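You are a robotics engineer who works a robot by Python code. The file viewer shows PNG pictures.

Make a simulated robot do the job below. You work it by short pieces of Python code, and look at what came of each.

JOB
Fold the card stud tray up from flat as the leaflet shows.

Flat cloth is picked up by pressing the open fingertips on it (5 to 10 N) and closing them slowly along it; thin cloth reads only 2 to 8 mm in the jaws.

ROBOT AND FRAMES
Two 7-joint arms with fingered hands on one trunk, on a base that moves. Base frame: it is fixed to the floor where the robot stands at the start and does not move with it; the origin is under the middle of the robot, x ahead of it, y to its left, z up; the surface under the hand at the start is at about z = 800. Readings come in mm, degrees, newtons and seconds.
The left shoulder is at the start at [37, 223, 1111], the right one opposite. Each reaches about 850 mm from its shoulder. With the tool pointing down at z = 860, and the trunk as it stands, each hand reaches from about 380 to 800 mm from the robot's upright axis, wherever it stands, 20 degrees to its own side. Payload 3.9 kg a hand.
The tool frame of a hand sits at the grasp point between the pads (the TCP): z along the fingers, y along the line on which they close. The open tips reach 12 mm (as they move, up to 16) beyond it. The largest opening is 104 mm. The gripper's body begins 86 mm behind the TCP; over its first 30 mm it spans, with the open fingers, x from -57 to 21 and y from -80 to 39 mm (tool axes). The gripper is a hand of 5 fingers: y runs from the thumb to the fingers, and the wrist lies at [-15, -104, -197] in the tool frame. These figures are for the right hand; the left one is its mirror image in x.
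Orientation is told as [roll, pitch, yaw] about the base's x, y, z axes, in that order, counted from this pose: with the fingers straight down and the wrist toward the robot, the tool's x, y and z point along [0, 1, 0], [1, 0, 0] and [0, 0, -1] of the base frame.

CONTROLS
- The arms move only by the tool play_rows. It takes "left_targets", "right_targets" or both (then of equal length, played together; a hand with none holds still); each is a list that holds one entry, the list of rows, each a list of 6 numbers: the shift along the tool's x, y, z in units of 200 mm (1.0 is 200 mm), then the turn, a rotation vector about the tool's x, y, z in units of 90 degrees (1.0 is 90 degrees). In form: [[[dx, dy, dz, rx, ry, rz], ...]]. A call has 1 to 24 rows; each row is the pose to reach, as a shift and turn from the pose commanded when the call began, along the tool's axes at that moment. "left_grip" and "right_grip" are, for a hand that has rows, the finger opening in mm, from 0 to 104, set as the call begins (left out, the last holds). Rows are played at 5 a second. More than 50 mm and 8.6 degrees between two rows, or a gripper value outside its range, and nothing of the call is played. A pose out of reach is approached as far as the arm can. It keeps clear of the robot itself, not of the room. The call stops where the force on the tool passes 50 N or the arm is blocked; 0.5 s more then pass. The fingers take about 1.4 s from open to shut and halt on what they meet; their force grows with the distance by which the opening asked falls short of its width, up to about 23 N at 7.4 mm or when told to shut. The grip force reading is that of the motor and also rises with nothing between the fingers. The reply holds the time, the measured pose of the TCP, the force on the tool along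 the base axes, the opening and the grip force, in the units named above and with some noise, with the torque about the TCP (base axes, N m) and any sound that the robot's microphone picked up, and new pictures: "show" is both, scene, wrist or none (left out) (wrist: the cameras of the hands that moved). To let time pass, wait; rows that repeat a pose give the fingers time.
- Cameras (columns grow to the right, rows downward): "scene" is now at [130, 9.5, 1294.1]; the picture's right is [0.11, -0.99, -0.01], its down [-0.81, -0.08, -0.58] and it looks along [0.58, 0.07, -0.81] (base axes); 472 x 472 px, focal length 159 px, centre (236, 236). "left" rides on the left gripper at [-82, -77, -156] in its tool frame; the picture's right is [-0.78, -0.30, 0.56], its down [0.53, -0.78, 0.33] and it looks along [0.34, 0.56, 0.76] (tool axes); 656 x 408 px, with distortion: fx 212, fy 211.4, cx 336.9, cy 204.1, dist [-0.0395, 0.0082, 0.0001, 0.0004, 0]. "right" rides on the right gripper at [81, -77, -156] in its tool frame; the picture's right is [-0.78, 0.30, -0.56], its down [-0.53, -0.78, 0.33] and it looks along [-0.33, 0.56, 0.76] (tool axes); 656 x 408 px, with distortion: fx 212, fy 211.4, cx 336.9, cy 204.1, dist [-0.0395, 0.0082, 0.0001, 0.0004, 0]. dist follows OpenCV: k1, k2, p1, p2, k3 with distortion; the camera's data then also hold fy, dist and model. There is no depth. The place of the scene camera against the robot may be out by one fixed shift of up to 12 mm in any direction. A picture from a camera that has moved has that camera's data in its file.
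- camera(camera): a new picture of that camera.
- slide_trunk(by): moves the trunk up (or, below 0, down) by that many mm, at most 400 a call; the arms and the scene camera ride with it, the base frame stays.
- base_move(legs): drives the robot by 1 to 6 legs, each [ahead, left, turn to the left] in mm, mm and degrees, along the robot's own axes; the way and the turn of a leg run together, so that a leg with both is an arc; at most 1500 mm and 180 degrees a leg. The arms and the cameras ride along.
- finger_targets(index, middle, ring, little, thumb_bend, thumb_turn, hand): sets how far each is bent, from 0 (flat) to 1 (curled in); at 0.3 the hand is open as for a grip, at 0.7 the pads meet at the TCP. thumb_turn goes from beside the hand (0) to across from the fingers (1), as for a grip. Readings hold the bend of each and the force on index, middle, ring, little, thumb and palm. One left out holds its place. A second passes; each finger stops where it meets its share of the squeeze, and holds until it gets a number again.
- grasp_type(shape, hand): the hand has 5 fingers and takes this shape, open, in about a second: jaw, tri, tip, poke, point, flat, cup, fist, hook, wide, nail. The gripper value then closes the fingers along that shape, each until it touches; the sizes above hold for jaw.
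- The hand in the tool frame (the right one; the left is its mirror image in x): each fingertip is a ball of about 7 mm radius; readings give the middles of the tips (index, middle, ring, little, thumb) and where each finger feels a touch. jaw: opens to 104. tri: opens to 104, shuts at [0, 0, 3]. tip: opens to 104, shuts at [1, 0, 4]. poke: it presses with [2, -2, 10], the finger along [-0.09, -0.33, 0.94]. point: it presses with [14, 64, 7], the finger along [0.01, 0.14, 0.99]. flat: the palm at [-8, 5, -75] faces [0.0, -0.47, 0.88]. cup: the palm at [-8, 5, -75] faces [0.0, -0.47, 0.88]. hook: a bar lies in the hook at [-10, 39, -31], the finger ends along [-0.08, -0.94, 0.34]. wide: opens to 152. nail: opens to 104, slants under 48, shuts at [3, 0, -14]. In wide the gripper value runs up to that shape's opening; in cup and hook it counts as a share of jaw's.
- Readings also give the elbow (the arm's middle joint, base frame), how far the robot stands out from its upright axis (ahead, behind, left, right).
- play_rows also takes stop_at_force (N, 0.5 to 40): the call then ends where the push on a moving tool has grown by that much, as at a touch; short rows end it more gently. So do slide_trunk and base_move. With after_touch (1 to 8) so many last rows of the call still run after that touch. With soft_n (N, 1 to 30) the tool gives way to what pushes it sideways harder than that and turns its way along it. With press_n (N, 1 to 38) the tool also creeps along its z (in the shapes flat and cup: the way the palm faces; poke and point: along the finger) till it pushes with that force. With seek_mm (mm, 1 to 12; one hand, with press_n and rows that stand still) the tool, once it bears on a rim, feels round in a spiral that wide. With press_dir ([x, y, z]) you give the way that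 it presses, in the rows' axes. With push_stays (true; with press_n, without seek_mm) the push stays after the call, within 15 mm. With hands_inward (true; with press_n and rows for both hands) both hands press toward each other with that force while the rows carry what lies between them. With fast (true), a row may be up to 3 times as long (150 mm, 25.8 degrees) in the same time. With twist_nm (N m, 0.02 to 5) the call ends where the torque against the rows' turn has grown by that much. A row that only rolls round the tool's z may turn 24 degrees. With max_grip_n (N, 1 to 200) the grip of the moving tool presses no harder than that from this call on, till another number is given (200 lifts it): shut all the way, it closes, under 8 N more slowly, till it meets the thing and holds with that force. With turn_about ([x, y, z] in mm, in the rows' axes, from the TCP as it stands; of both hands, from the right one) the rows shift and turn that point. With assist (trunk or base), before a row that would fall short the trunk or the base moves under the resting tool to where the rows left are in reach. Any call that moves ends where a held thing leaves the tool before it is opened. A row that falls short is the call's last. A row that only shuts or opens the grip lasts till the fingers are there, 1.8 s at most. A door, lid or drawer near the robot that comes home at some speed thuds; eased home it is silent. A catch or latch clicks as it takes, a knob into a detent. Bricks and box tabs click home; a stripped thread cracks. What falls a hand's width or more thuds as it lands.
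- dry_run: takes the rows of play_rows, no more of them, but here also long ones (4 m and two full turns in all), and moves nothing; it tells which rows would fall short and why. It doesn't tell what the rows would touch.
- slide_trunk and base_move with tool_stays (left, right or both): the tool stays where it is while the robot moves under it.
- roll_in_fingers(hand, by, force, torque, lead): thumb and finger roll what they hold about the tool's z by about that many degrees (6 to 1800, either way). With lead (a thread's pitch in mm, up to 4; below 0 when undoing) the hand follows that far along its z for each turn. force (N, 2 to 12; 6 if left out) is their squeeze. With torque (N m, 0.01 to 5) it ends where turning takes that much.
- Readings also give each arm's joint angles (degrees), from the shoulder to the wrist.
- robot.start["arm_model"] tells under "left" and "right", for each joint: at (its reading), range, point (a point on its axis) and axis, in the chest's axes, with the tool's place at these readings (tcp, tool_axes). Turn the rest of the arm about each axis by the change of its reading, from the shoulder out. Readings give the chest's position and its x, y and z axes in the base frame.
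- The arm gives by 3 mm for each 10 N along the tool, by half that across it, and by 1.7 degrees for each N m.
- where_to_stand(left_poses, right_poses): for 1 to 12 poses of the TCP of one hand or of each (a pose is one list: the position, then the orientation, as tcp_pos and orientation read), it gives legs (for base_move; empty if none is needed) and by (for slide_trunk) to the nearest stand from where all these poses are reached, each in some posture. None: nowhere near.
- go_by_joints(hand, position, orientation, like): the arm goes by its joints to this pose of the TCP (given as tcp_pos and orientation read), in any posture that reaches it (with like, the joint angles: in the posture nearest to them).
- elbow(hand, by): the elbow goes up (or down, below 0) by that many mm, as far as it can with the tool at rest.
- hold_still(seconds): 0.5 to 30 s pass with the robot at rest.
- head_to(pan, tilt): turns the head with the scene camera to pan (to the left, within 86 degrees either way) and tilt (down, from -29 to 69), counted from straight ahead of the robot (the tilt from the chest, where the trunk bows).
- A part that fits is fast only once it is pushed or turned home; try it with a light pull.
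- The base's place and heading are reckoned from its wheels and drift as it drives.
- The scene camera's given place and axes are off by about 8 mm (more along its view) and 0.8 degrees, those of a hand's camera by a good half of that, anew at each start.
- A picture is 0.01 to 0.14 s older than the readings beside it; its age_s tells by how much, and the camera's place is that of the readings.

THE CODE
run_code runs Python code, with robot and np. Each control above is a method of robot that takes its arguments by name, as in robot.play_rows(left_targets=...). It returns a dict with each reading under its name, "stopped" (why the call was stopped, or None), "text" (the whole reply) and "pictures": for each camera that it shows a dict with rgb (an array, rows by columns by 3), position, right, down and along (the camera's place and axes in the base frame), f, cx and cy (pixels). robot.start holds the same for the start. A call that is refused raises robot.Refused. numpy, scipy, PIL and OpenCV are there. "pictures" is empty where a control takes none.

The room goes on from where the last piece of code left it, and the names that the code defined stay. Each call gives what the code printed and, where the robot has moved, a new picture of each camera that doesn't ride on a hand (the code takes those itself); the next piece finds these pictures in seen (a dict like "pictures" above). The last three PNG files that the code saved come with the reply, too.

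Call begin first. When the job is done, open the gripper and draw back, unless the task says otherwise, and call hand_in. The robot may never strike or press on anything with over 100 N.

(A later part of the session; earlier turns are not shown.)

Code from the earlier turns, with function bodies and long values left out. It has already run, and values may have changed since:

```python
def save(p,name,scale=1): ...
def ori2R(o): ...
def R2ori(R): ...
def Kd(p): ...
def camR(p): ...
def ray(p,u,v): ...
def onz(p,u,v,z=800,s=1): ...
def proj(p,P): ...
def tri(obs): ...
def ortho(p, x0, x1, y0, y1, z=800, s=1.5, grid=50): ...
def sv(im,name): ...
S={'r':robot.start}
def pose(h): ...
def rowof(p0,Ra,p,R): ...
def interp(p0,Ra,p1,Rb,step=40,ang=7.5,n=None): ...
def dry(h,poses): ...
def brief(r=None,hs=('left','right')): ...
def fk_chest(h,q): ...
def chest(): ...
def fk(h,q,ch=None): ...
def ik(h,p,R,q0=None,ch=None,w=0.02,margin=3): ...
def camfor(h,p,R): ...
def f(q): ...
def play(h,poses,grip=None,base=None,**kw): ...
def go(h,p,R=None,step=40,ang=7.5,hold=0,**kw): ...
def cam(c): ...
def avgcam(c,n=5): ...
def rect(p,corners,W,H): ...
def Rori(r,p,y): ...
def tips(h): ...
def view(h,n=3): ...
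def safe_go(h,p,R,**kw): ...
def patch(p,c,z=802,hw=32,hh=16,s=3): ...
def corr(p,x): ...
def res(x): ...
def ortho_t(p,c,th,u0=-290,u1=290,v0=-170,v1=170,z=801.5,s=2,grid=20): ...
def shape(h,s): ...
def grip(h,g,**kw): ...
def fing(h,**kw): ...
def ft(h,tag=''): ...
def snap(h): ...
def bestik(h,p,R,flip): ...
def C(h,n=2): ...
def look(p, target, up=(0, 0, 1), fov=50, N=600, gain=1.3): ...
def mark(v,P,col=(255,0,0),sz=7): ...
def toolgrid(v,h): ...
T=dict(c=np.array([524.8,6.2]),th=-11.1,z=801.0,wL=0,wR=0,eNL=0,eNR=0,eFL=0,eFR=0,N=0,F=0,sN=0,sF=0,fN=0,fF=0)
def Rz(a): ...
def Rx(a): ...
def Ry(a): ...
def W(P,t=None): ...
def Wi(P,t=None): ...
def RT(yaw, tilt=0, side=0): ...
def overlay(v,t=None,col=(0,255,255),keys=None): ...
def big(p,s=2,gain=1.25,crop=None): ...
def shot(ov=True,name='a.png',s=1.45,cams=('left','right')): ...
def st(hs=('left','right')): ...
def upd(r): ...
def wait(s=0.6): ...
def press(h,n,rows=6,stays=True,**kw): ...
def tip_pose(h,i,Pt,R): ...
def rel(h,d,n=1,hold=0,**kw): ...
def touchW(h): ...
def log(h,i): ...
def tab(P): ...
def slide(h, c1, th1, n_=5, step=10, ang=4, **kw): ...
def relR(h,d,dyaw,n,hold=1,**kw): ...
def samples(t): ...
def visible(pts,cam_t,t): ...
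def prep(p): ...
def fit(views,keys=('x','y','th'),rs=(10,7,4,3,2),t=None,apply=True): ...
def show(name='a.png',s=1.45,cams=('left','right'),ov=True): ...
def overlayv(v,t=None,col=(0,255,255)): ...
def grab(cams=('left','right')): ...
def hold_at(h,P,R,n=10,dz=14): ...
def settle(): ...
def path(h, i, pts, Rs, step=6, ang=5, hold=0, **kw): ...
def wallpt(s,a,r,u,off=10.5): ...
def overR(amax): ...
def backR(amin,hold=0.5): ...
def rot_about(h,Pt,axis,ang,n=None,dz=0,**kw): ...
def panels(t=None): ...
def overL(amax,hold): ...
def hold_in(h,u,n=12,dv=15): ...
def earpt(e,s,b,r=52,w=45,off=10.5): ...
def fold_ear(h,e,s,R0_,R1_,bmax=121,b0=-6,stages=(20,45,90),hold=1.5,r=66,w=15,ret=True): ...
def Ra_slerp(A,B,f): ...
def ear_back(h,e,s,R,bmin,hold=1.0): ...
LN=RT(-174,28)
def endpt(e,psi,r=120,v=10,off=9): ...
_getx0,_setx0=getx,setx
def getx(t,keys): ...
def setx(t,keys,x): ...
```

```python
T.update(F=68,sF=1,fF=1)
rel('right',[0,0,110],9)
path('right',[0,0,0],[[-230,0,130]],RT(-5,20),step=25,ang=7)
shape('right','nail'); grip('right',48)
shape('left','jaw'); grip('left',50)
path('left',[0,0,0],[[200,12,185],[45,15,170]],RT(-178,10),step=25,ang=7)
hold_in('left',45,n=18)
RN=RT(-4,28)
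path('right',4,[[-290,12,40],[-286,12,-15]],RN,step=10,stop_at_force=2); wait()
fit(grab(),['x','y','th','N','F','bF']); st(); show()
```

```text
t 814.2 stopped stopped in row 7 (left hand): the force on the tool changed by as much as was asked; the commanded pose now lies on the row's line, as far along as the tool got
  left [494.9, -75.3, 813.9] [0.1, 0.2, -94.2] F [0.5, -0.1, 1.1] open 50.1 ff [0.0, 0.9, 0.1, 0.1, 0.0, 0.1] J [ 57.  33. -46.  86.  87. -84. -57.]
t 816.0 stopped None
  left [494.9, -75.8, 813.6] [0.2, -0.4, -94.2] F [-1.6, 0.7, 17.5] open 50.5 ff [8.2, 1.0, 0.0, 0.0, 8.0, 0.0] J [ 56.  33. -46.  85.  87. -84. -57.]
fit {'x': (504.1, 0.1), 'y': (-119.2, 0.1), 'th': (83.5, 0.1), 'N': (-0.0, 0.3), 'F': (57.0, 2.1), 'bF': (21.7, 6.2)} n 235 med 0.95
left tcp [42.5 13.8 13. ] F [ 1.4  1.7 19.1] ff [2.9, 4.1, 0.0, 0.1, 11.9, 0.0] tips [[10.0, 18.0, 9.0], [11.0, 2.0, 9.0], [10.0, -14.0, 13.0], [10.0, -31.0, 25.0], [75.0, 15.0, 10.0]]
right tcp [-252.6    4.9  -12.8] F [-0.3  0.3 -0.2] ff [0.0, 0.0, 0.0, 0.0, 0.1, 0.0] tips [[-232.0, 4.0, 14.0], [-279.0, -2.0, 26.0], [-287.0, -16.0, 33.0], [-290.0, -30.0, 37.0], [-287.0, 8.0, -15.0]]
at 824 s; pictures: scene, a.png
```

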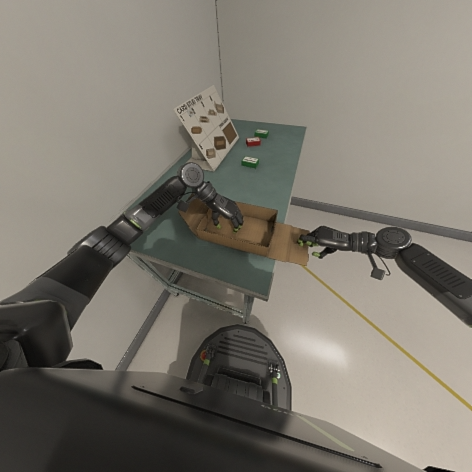

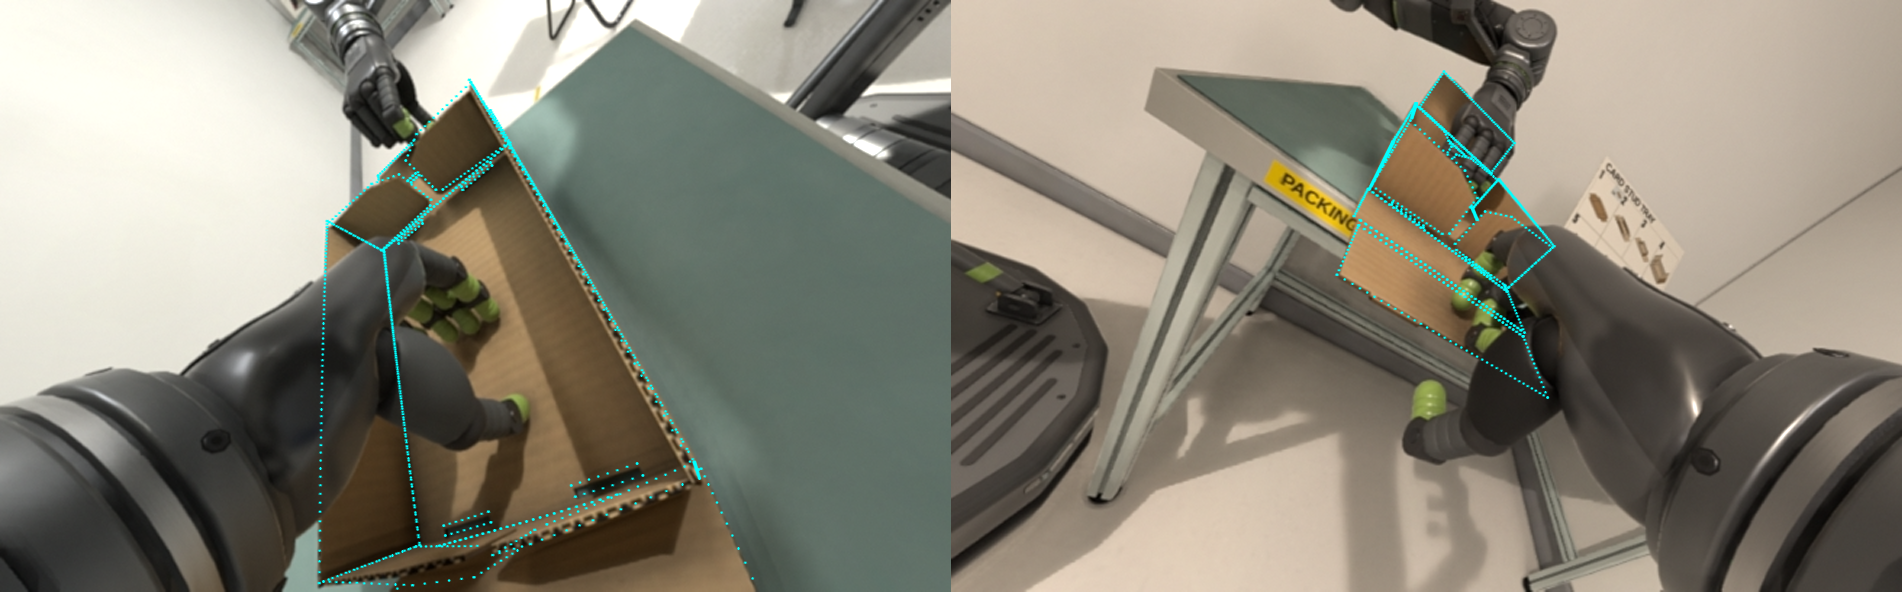

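```python
path('right',4,[[-251,10,-15]],RN,step=6,stop_at_force=2)
prev=0
for psi in (10,30,55,75,88,98):
    rr=path('right',4,[endpt(-1,x,120,10) for x in np.linspace(prev,psi,5)],RN,stop_at_force=5); wait(); print(psi,end=' '); log('right',4); prev=psi
    if rr['stopped']: break
wait(3)
T.update(N=90,sN=6,fN=6); fit(grab(),['x','y','th','N','bN','wL','wR'],rs=(10,7,4,3,2)); show(); show('b.png',ov=False)
```

```text
10 [-251.1   10.4   13.5] F [-0.5 -0.2 -0.8] [0.0, 0.1, 0.0, 0.0, 0.7, 0.0] [None, None, None, None, [-249.6, 10.2, 20.6]]
30 [-238.6   10.    51.6] F [-0.4 -0.4 -1.3] [0.1, 0.0, 0.0, 0.0, 0.8, 0.0] [None, None, None, None, [-233.6, 9.5, 57.0]]
55 [-206.8    9.5   94.4] F [-0.9  0.4 -0.7] [0.0, 0.1, 0.1, 0.0, 1.0, 0.0] [None, None, None, None, [-200.3, 9.4, 97.8]]
75 [-168.4    9.5  116.1] F [-0.9 -0.3 -0.4] [0.0, 0.1, 0.1, 0.0, 0.9, 0.0] [None, None, None, None, [-159.9, 7.1, 113.5]]
88 [-140.7   10.9  121.9] F [-0.5 -0.1  0.5] [0.0, 0.1, 0.0, 0.0, 0.8, 0.0] [None, None, None, None, [-132.1, 7.5, 117.3]]
98 [-122.5    8.5  119.6] F [-1.5 -0.2  0.5] [0.0, 0.1, 0.1, 0.1, 1.7, 0.1] [None, None, None, None, [-114.5, 5.3, 115.1]]
fit {'x': (505.3, 0.2), 'y': (-120.8, 0.1), 'th': (83.6, 0.1), 'N': (97.7, 0.7), 'bN': (1.5, 1.6), 'wL': (88.8, 0.2), 'wR': (88.1, 0.6)} n 214 med 0.74
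at 847 s; pictures: scene, a.png, b.png
```

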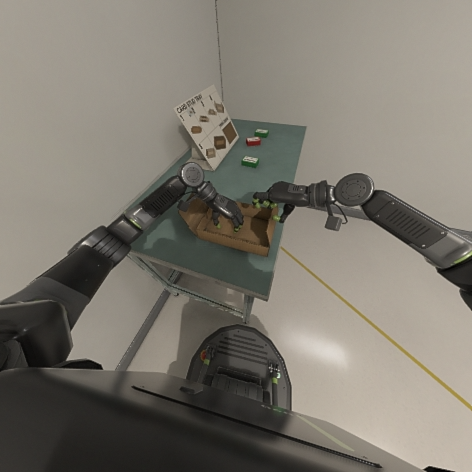

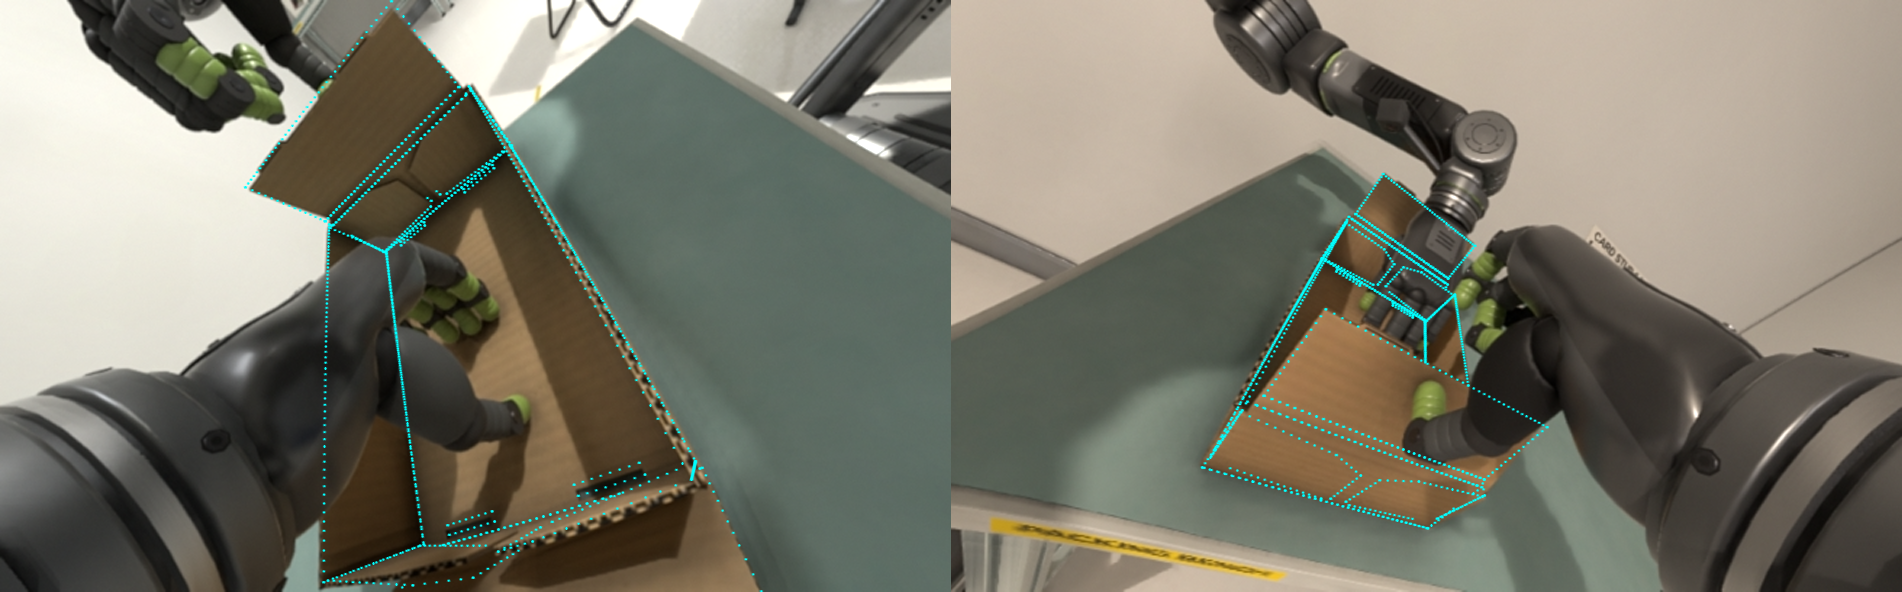

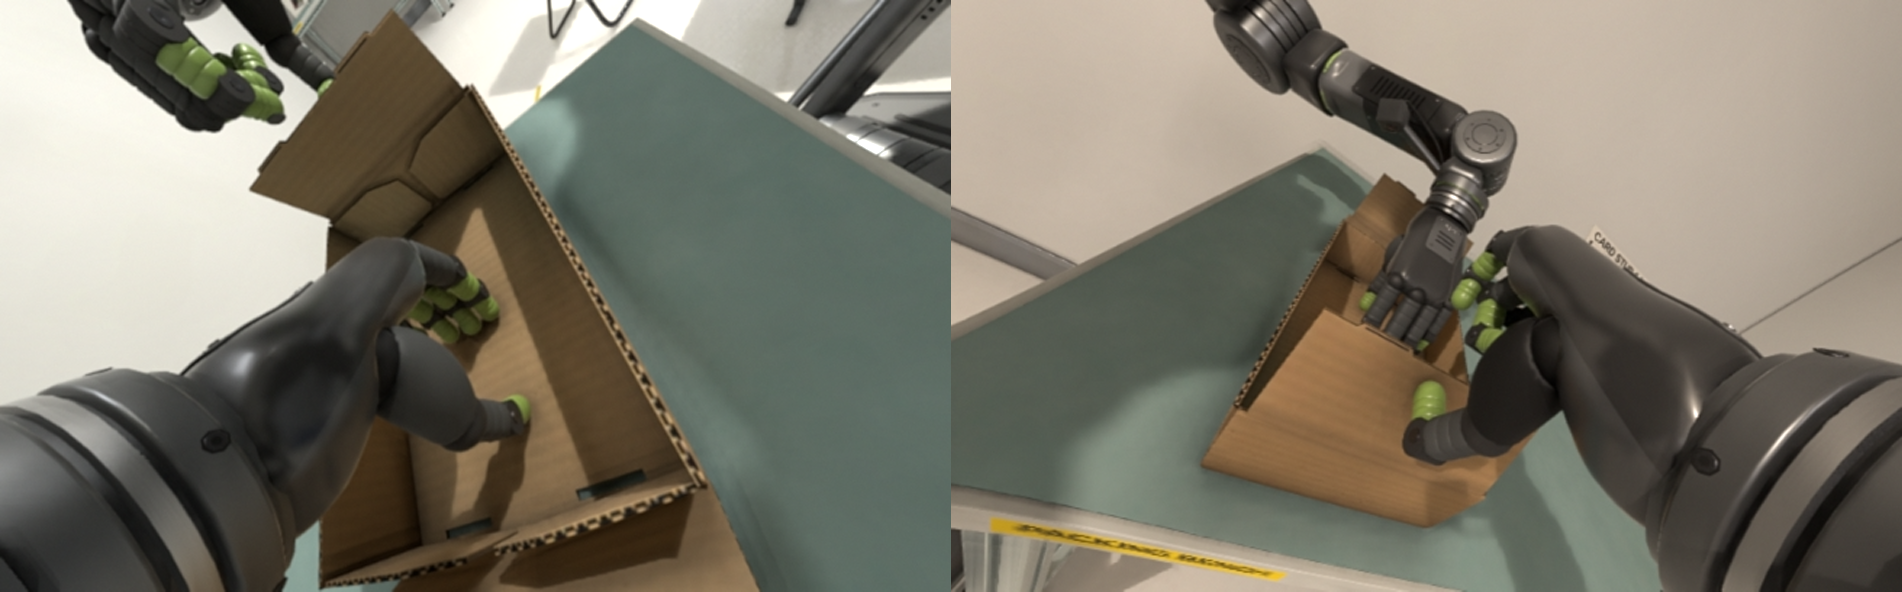

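```python
path('right',4,[endpt(-1,x,121,10) for x in (90,80,70,60)]+[[-215,10,105],[-235,10,150]],RN); wait()
T.update(N=66,sN=1,fN=1); fit(grab(),['N'],rs=(10,7,4,3,2)); show('b.png')
shape('right','jaw'); grip('right',48); ft('right')
def dvec(th): th=np.radians(th); return np.array([-np.cos(th),np.sin(th)])
def nvec(th): th=np.radians(th); return np.array([-np.sin(th),-np.cos(th)])
def flapc(a,phi,r,off=8.5): return 61.5*dvec(a)+8*dvec((a+phi)/2)+r*dvec(phi)+off*nvec(phi)
def sw2t(e,P,v): return [e*(129-P[0]),v,P[1]]
def t2sw(e,P): return np.array([129-e*P[0],P[2]])
def RE_(e,tilt): return RT(0 if e<0 else -180,tilt)
def rlog(h,e):
    r=S['r']; tp=Wi(tips(h)); F=np.array(r.get(h+'_mean force') or r[h+'_contact_force'])@Rz(T['th'])
    print('  fing',t2sw(e,tp[1]),'thumb',t2sw(e,tp[4]),'open',r[h+'_opening'],'F(s,v,w)',np.array([-e*F[0],F[1],F[2]]),'ff',r[h+'_finger forces'],[None if x is None else t2sw(e,x).round(0).tolist() for x in touchW(h)])
a0=T['N']
P=flapc(a0,a0+2,44,22)
path('right',1,[sw2t(-1,P+[-10,45],0),sw2t(-1,P,0)],RE_(-1,45),step=12,stop_at_force=2); wait(); rlog('right',-1)
for a,phi in [(a0,a0+2),(80,86),(91,105),(91,125),(91,140)]:
    rr=path('right',1,[sw2t(-1,flapc(a,phi,44),0)],RE_(-1,45),step=5,stop_at_force=8); wait(); print(a,phi); rlog('right',-1)
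    if rr['stopped']: break
T.update(N=91,sN=25,fN=25); fit(grab(),['N','bN'],rs=(10,7,4,3,2)); show()
```

```text
fit {'N': (66.6, 0.2)} n 239 med 1.0
 [0.52, 0.52, 0.51, 0.51, 0.52, 1.0] 47.7 [[6.6, 31.1, 4.1], [-11.0, 30.9, 3.3], [-25.7, 31.8, 0.1], [-42.1, 33.7, -11.5], [-0.2, -32.7, 3.3]]
  fing [-66.2  96.2] thumb [-111.    51.2] open 48.2 F(s,v,w) [-0.3  0.  -0.4] ff [0.1, 0.1, 0.0, 0.1, 0.0, 0.0] []
66.63298156797829 68.63298156797829
  fing [-49.9 102.5] thumb [-95.1  57.6] open 48.2 F(s,v,w) [-0.   0.2  0.2] ff [0.0, 0.1, 0.0, 0.1, 0.1, 0.0] []
80 86
  fing [-23.3 112.1] thumb [-68.8  68.2] open 47.9 F(s,v,w) [-0.6  0.1 -0. ] ff [0.0, 0.4, 0.0, 0.0, 0.0, 0.0] []
91 105
  fing [  5.4 112.4] thumb [-40.7  69. ] open 47.8 F(s,v,w) [-1.6 -0.1  0.7] ff [1.5, 0.0, 0.0, 0.0, 0.0, 0.0] [[12.0, 108.0], None, None, None, None]
91 125
  fing [ 22.3 109.7] thumb [-23.6  66.1] open 48.5 F(s,v,w) [-2.4  0.   0.8] ff [2.5, 0.0, 0.1, 0.0, 0.1, 0.0] [[28.0, 106.0], None, None, None, None]
91 140
  fing [ 32.7 104.4] thumb [-12.6  59.7] open 48.7 F(s,v,w) [-2.2  1.   1.7] ff [1.1, 1.2, 0.0, 0.0, 0.0, 0.0] [[40.0, 102.0], [38.0, 98.0], None, None, None]
fit {'N': (94.7, 0.6), 'bN': (43.6, 1.1)} n 190 med 0.5
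at 872 s; pictures: scene, b.png, a.png
```

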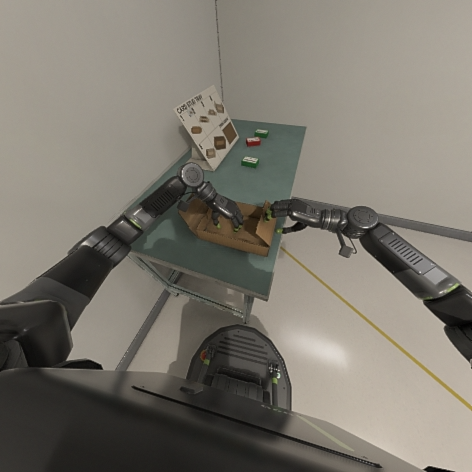

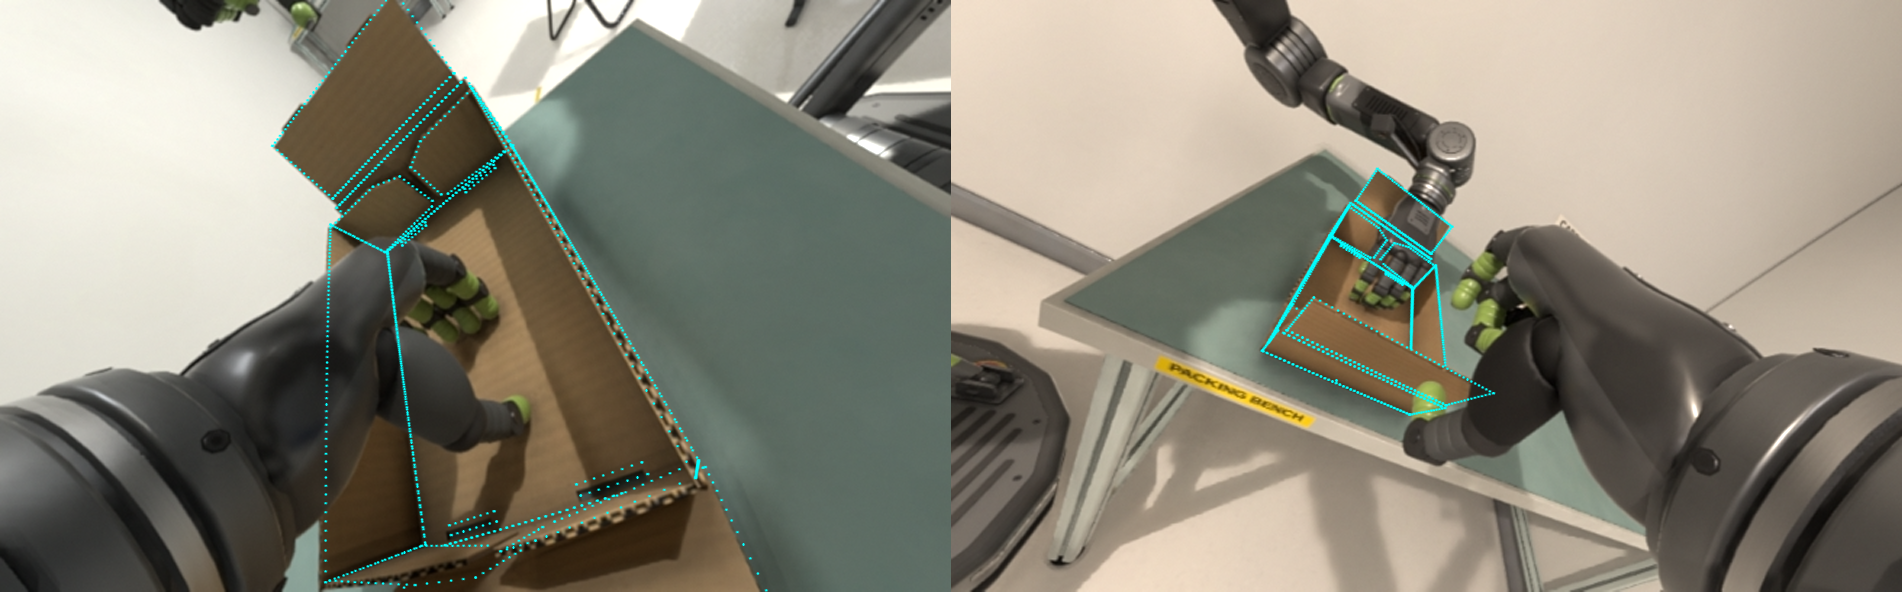

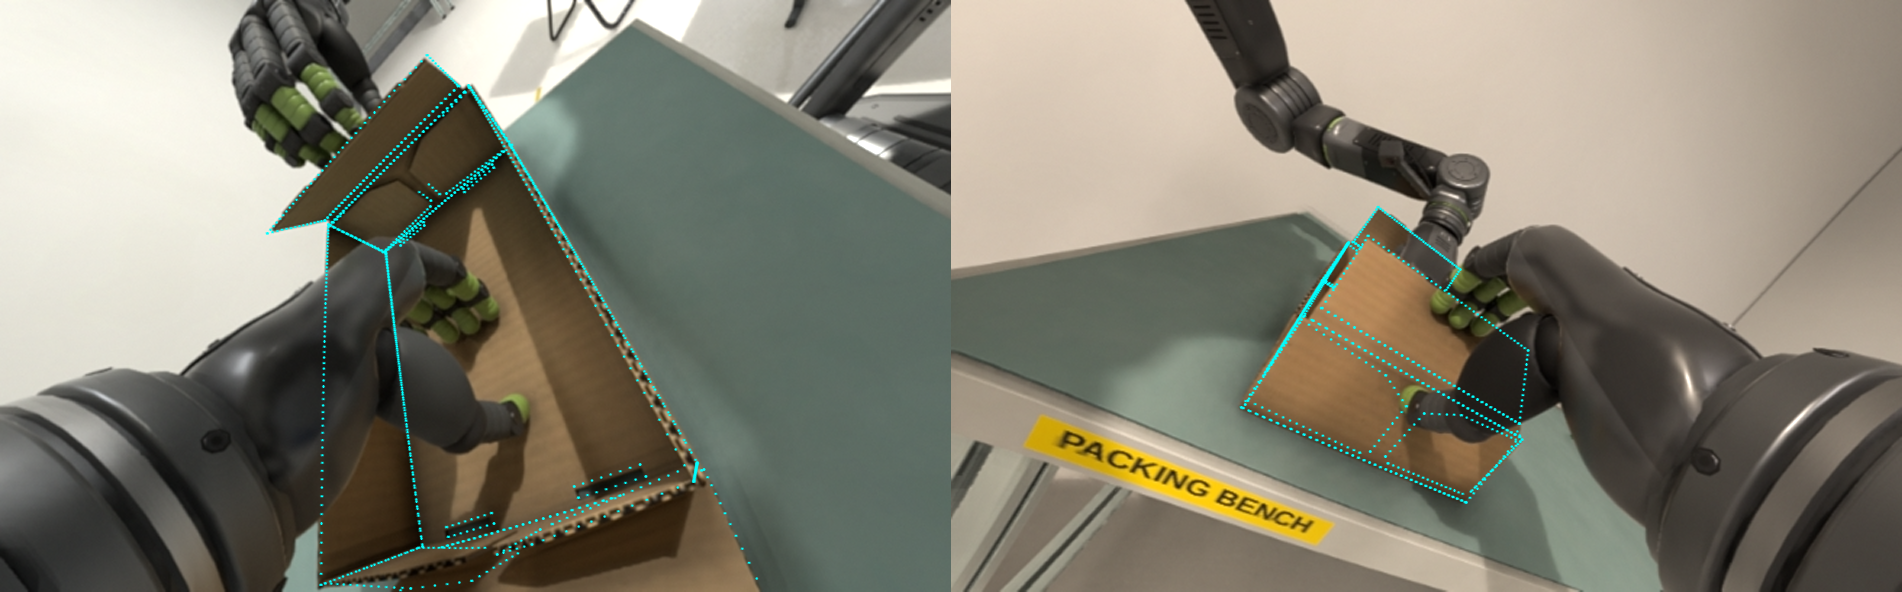

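```python
GC={'right':48,'left':48}
def rollstep(h,e,phi,r,ts,wt,a=91,v=0,fmax=12,off=8.5):
    settle(); Pf=flapc(a,phi,r,off); d=Pf-[ts,wt]; D=np.linalg.norm(d); g=D-15.5; gg=None
    if abs(g-GC[h])>=3.2: gg=float(np.clip(g,0,104)); GC[h]=gg; tilt=np.degrees(np.arctan2(d[1],d[0]))
    else:
        D=GC[h]+15.5; tilt=np.degrees(np.arccos(min(1,d[0]/D)))*(1 if d[1]>0 else -1)
    R=RE_(e,tilt); f=np.array([-11. if h=='right' else 11.,GC[h]/2+7,3.6])
    p=W(sw2t(e,Pf,v))-R@f; ps=interp(*pose(h),p,R,step=4,ang=3)
    tx=dry(h,ps[-1:])
    if 'every row is in reach' not in tx: print('SKIP',tx[:300]); return None
    rr=play(h,ps,grip=gg,stop_at_force=fmax); wait(); print('phi',phi,'Pf',Pf,'tilt',round(tilt),'g',round(GC[h],1),rr['stopped']); rlog(h,e); return rr
for phi,r_,ts,wt in [(152,44,-9,55),(165,44,-9,54),(180,44,-9,52),(195,44,-9,46)]:
    rr=rollstep('right',-1,phi,r_,ts,wt)
    if rr['stopped']: break
T.update(N=91,sN=(phi-91)/2,fN=(phi-91)/2); fit(grab(),['N','bN','wL','wR'],rs=(10,7,4,3,2)); show(); show('b.png',ov=False)
```

```text
phi 152 Pf [40.1 96.5] tilt 39 g 48 None
  fing [40.7 98.2] thumb [-9.5 57.7] open 47.8 F(s,v,w) [-1.9 -0.6  2.2] ff [0.1, 2.6, 0.0, 0.0, 0.1, 0.1] [None, [44.0, 90.0], None, None, None]
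phi 165 Pf [46.3 87.4] tilt 29 g 48 None
  fing [46.1 86.7] thumb [-9.7 56. ] open 48.1 F(s,v,w) [-0.1 -0.8  2.6] ff [0.1, 2.3, 0.0, 0.0, 0.1, 0.0] [None, [49.0, 80.0], None, None, None]
phi 180 Pf [50.8 75.6] tilt 20 g 48 None
  fing [50.5 75. ] thumb [-9.5 54.4] open 47.1 F(s,v,w) [-0.1  0.6  2.2] ff [0.1, 1.9, 0.1, 0.0, 0.0, 0.1] [None, [52.0, 66.0], None, None, None]
phi 195 Pf [52.2 63.1] tilt 16 g 48 None
  fing [54.8 63.4] thumb [-8.2 46.4] open 48.2 F(s,v,w) [ 0.  -0.3  2.2] ff [0.0, 2.1, 0.1, 0.0, 0.1, 0.0] [None, [55.0, 55.0], None, None, None]
fit {'N': (96.3, 0.6), 'bN': (100.1, 0.9), 'wL': (87.8, 0.1), 'wR': (91.4, 0.6)} n 196 med 0.55
at 879 s; pictures: scene, a.png, b.png
```

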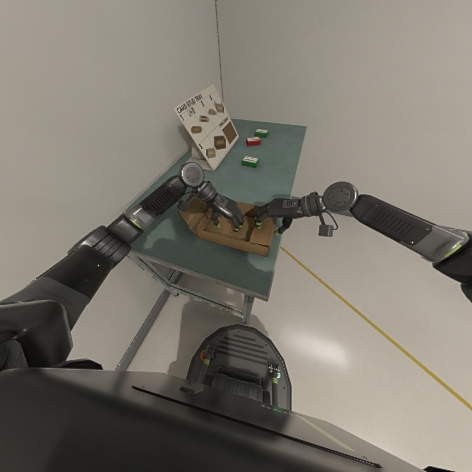

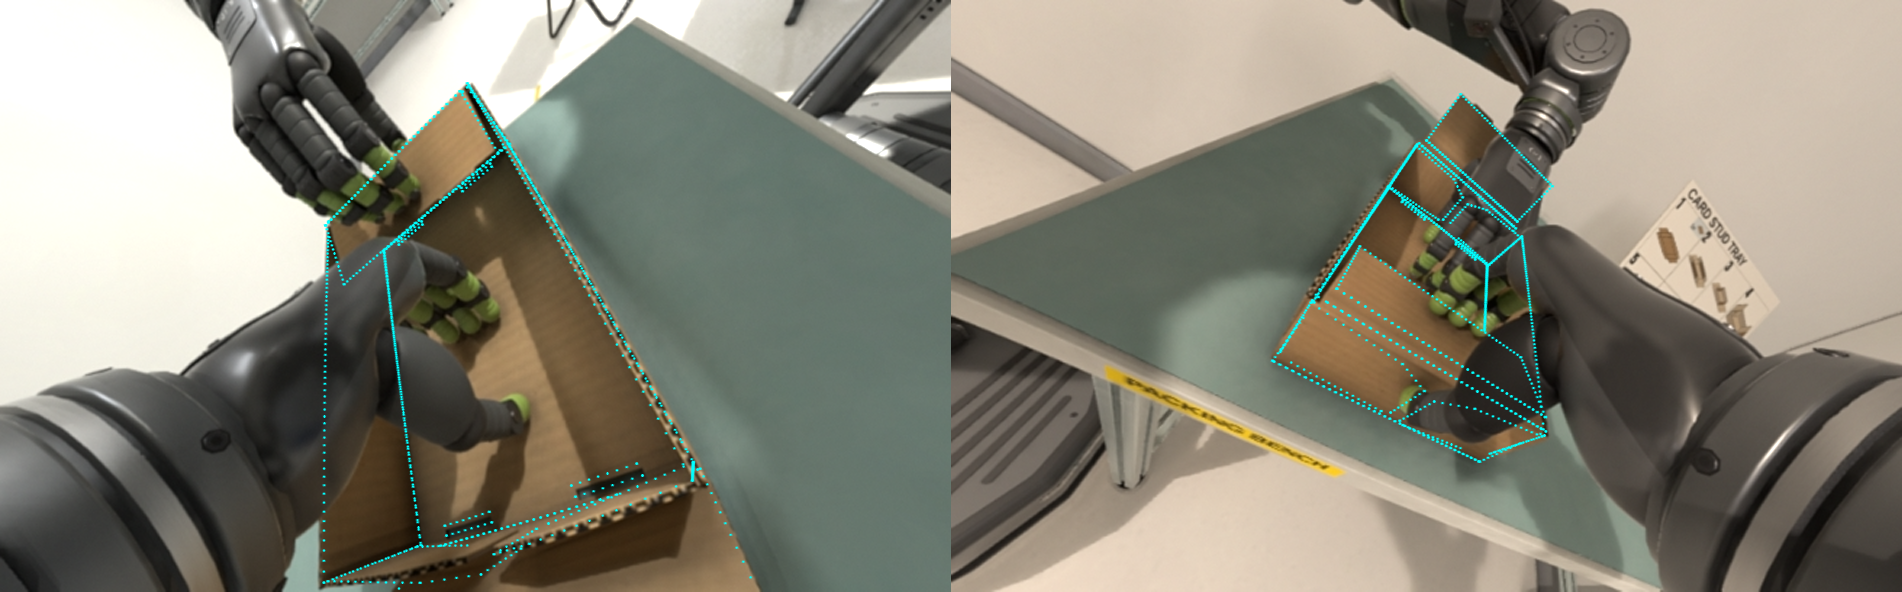

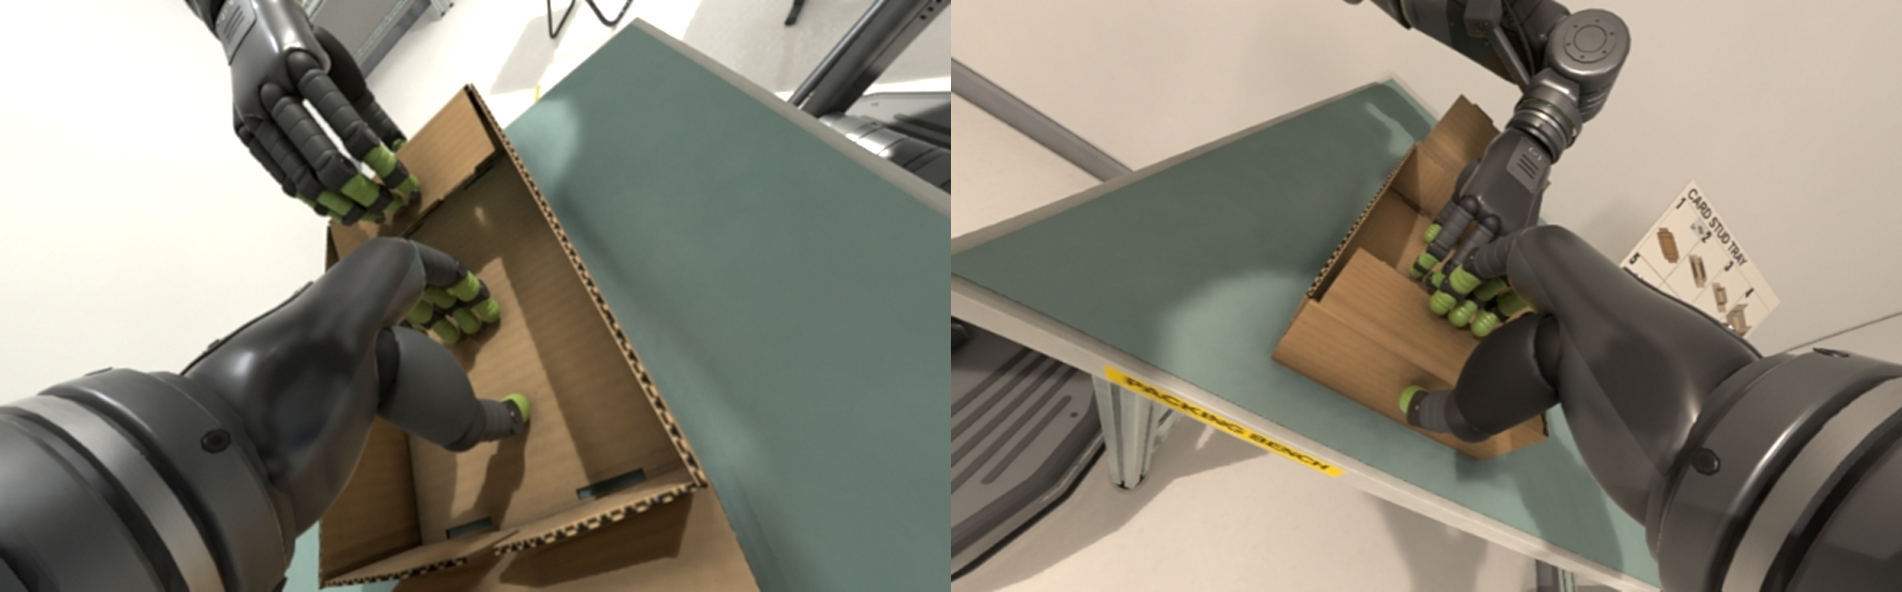

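```python
for phi,r_,ts,wt in [(208,44,-7.5,42),(221,43,-7.5,38),(234,42,-7.5,32),(246,42,-7.5,27)]:
    rr=rollstep('right',-1,phi,r_,ts,wt,a=92)
    if rr['stopped']: break
T.update(N=92,sN=(phi-92)/2,fN=(phi-92)/2); fit(grab(),['bN','wL','wR'],rs=(10,7,4,3,2)); show('b.png',ov=False)
```

```text
phi 208 Pf [51.9 52.3] tilt 21 g 48 None
  fing [52.5 51.8] thumb [-7.5 29.3] open 48.3 F(s,v,w) [0.  0.1 1.9] ff [0.4, 1.0, 0.0, 0.0, 0.0, 0.1] [[51.0, 46.0], [52.0, 44.0], None, None, None]
phi 221 Pf [47.5 42.9] tilt 5 g 39.7 None
  fing [47.  41.5] thumb [-6.6 38.7] open 38.6 F(s,v,w) [-0.3  1.2  1.2] ff [0.3, 0.6, 1.3, 0.0, 0.8, 0.1] [None, [46.0, 34.0], [42.0, 37.0], None, [0.0, 38.0]]
phi 234 Pf [41.4 34.8] tilt 3 g 33.4 None
  fing [41.4 36.9] thumb [-4.3 34.4] open 31.2 F(s,v,w) [-2.4 -0.8  4.2] ff [1.8, 0.9, 0.0, 0.0, 3.5, 0.0] [[36.0, 34.0], [38.0, 31.0], None, None, [1.0, 36.0]]
phi 246 Pf [34.8 28.1] tilt 1 g 26.9 None
  fing [35.5 27. ] thumb [-5.6 26.6] open 26.7 F(s,v,w) [ 0.6 -0.2  1.4] ff [1.4, 0.8, 0.0, 0.0, 1.3, 0.0] [[31.0, 25.0], [30.0, 24.0], None, None, [2.0, 28.0]]
fit {'bN': (145.6, 4.0), 'wL': (88.1, 0.2), 'wR': (90.5, 0.6)} n 184 med 0.89
at 887 s; pictures: scene, b.png
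```

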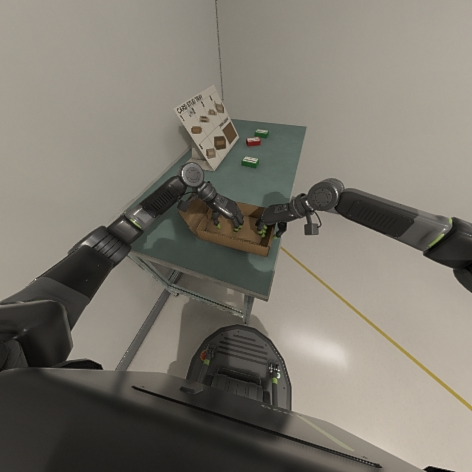

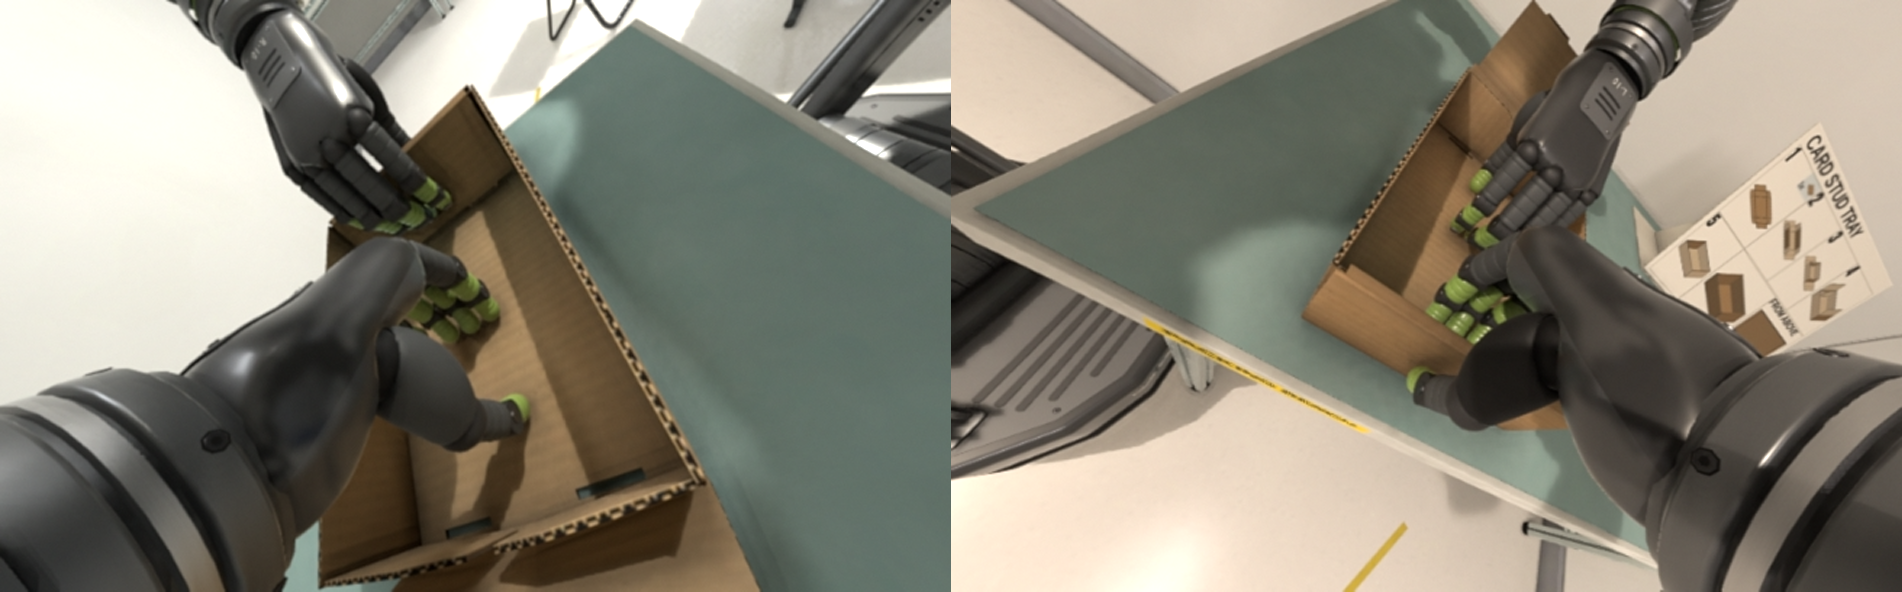

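```python
for phi,r_,ts,wt in [(254,42,-6.5,24),(261,42,-6.5,22),(268,42,-6.5,21)]:
    rr=rollstep('right',-1,phi,r_,ts,wt,a=92)
    if rr['stopped']: break
print(rr['text'][-250:])
grab(); show('b.png',ov=False)
```

```text
phi 254 Pf [29.8 24.4] tilt 1 g 20.8 None
  fing [29.2 24.4] thumb [-6.5 25.9] open 22.8 F(s,v,w) [-0.6  0.3  3.2] ff [4.1, 2.3, 0.0, 0.0, 5.7, 0.0] [[24.0, 24.0], [24.0, 23.0], None, None, [0.0, 25.0]]
phi 261 Pf [25.1 21.8] tilt 0 g 16.1 None
  fing [27.9 24.5] thumb [-6.1 25.3] open 20.5 F(s,v,w) [-0.5 -0.2  7.1] ff [9.0, 4.6, 1.7, 0.0, 14.5, 0.0] [[23.0, 23.0], [24.0, 22.0], [22.0, 26.0], None, [-0.0, 26.0]]
phi 268 Pf [20.1 19.8] tilt -3 g 11.1 None
  fing [27.5 24.3] thumb [-6.1 25.8] open 19.0 F(s,v,w) [ 2.1 -0.6 13.2] ff [14.3, 8.3, 3.2, 0.0, 20.5, 0.1] [[22.0, 22.0], [24.0, 19.0], [22.0, 25.0], None, [-1.0, 26.0]]
232.0, 159.0]
robot x, y, heading: [1.8, -208.4, -0.1]
stands out: [571.0, 402.0, 470.0, 446.0]
chest position: [-4.0, -206.7, 1116.4]
chest axes: [[0.9959, 0.0007, -0.0902], [-0.0007, 1.0, 0.0], [0.0902, 0.0001, 0.9959]]
head pan, tilt: [12.0, 50.1]
at 891 s; pictures: scene, b.png
```

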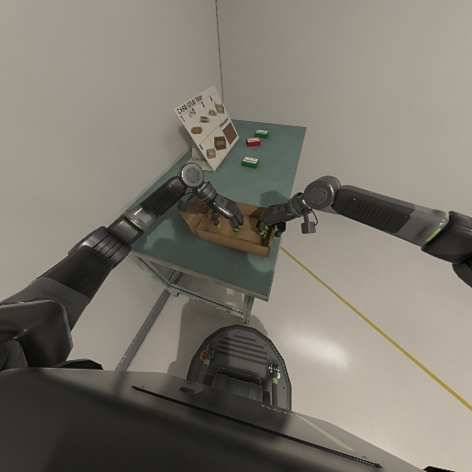

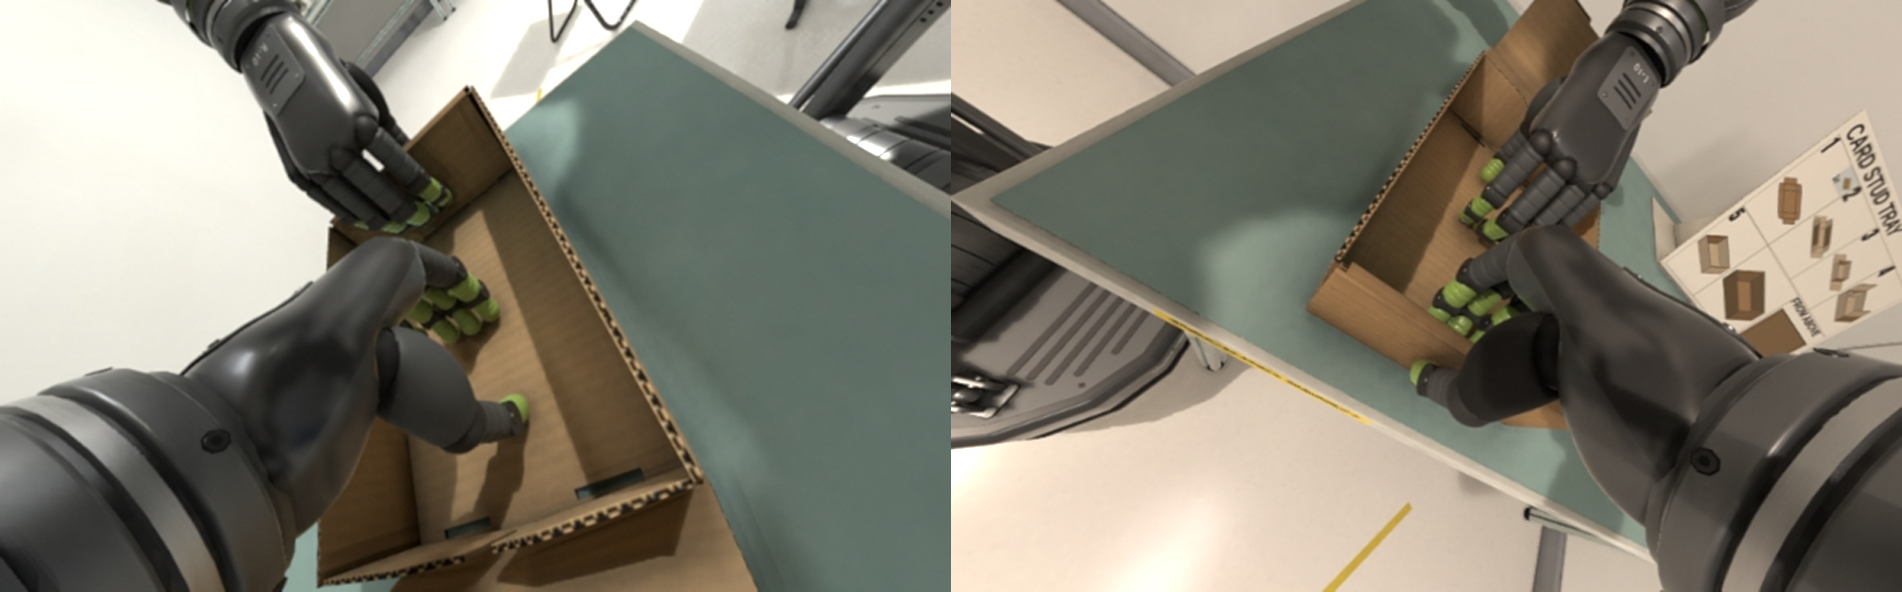

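```python
def zoom(h,Pt,fov=45,N=800,gain=1.7,n=4,ov=False):
    v=look(C(h,n),W(Pt),fov=fov,N=N,gain=gain)
    if ov: overlayv(v)
    return v
va=zoom('left',[-115,20,25],fov=40,gain=2.2)
for k in range(3):
    rel('right',[0,0,1.5],1); wait(); rlog('right',-1)
    if S['r']['right_mean force'][2]<1.5: break
vb=zoom('left',[-115,20,25],fov=40,gain=2.2)
sv(np.hstack([va['rgb'],vb['rgb']]),'a.png')
```

```text
fing [27.4 24.5] thumb [-6.3 26.8] open 19.0 F(s,v,w) [ 3.  -0.9  9.8] ff [13.9, 7.3, 3.4, 0.1, 19.4, 0.0] [[23.0, 23.0], [23.0, 20.0], [21.0, 25.0], None, [-0.0, 27.0]]
  fing [27.2 24.6] thumb [-6.5 26.9] open 19.1 F(s,v,w) [ 3.6 -0.6  8. ] ff [13.6, 7.1, 3.4, 0.0, 19.0, 0.1] [[24.0, 22.0], [23.0, 20.0], [22.0, 26.0], None, [-1.0, 26.0]]
  fing [27.1 24.1] thumb [-4.8 28. ] open 18.0 F(s,v,w) [ 4.1 -2.   6.1] ff [13.3, 7.8, 3.6, 0.0, 18.9, 0.0] [[23.0, 24.0], [24.0, 21.0], [22.0, 27.0], None, [-0.0, 26.0]]
at 895 s; pictures: scene, a.png
```

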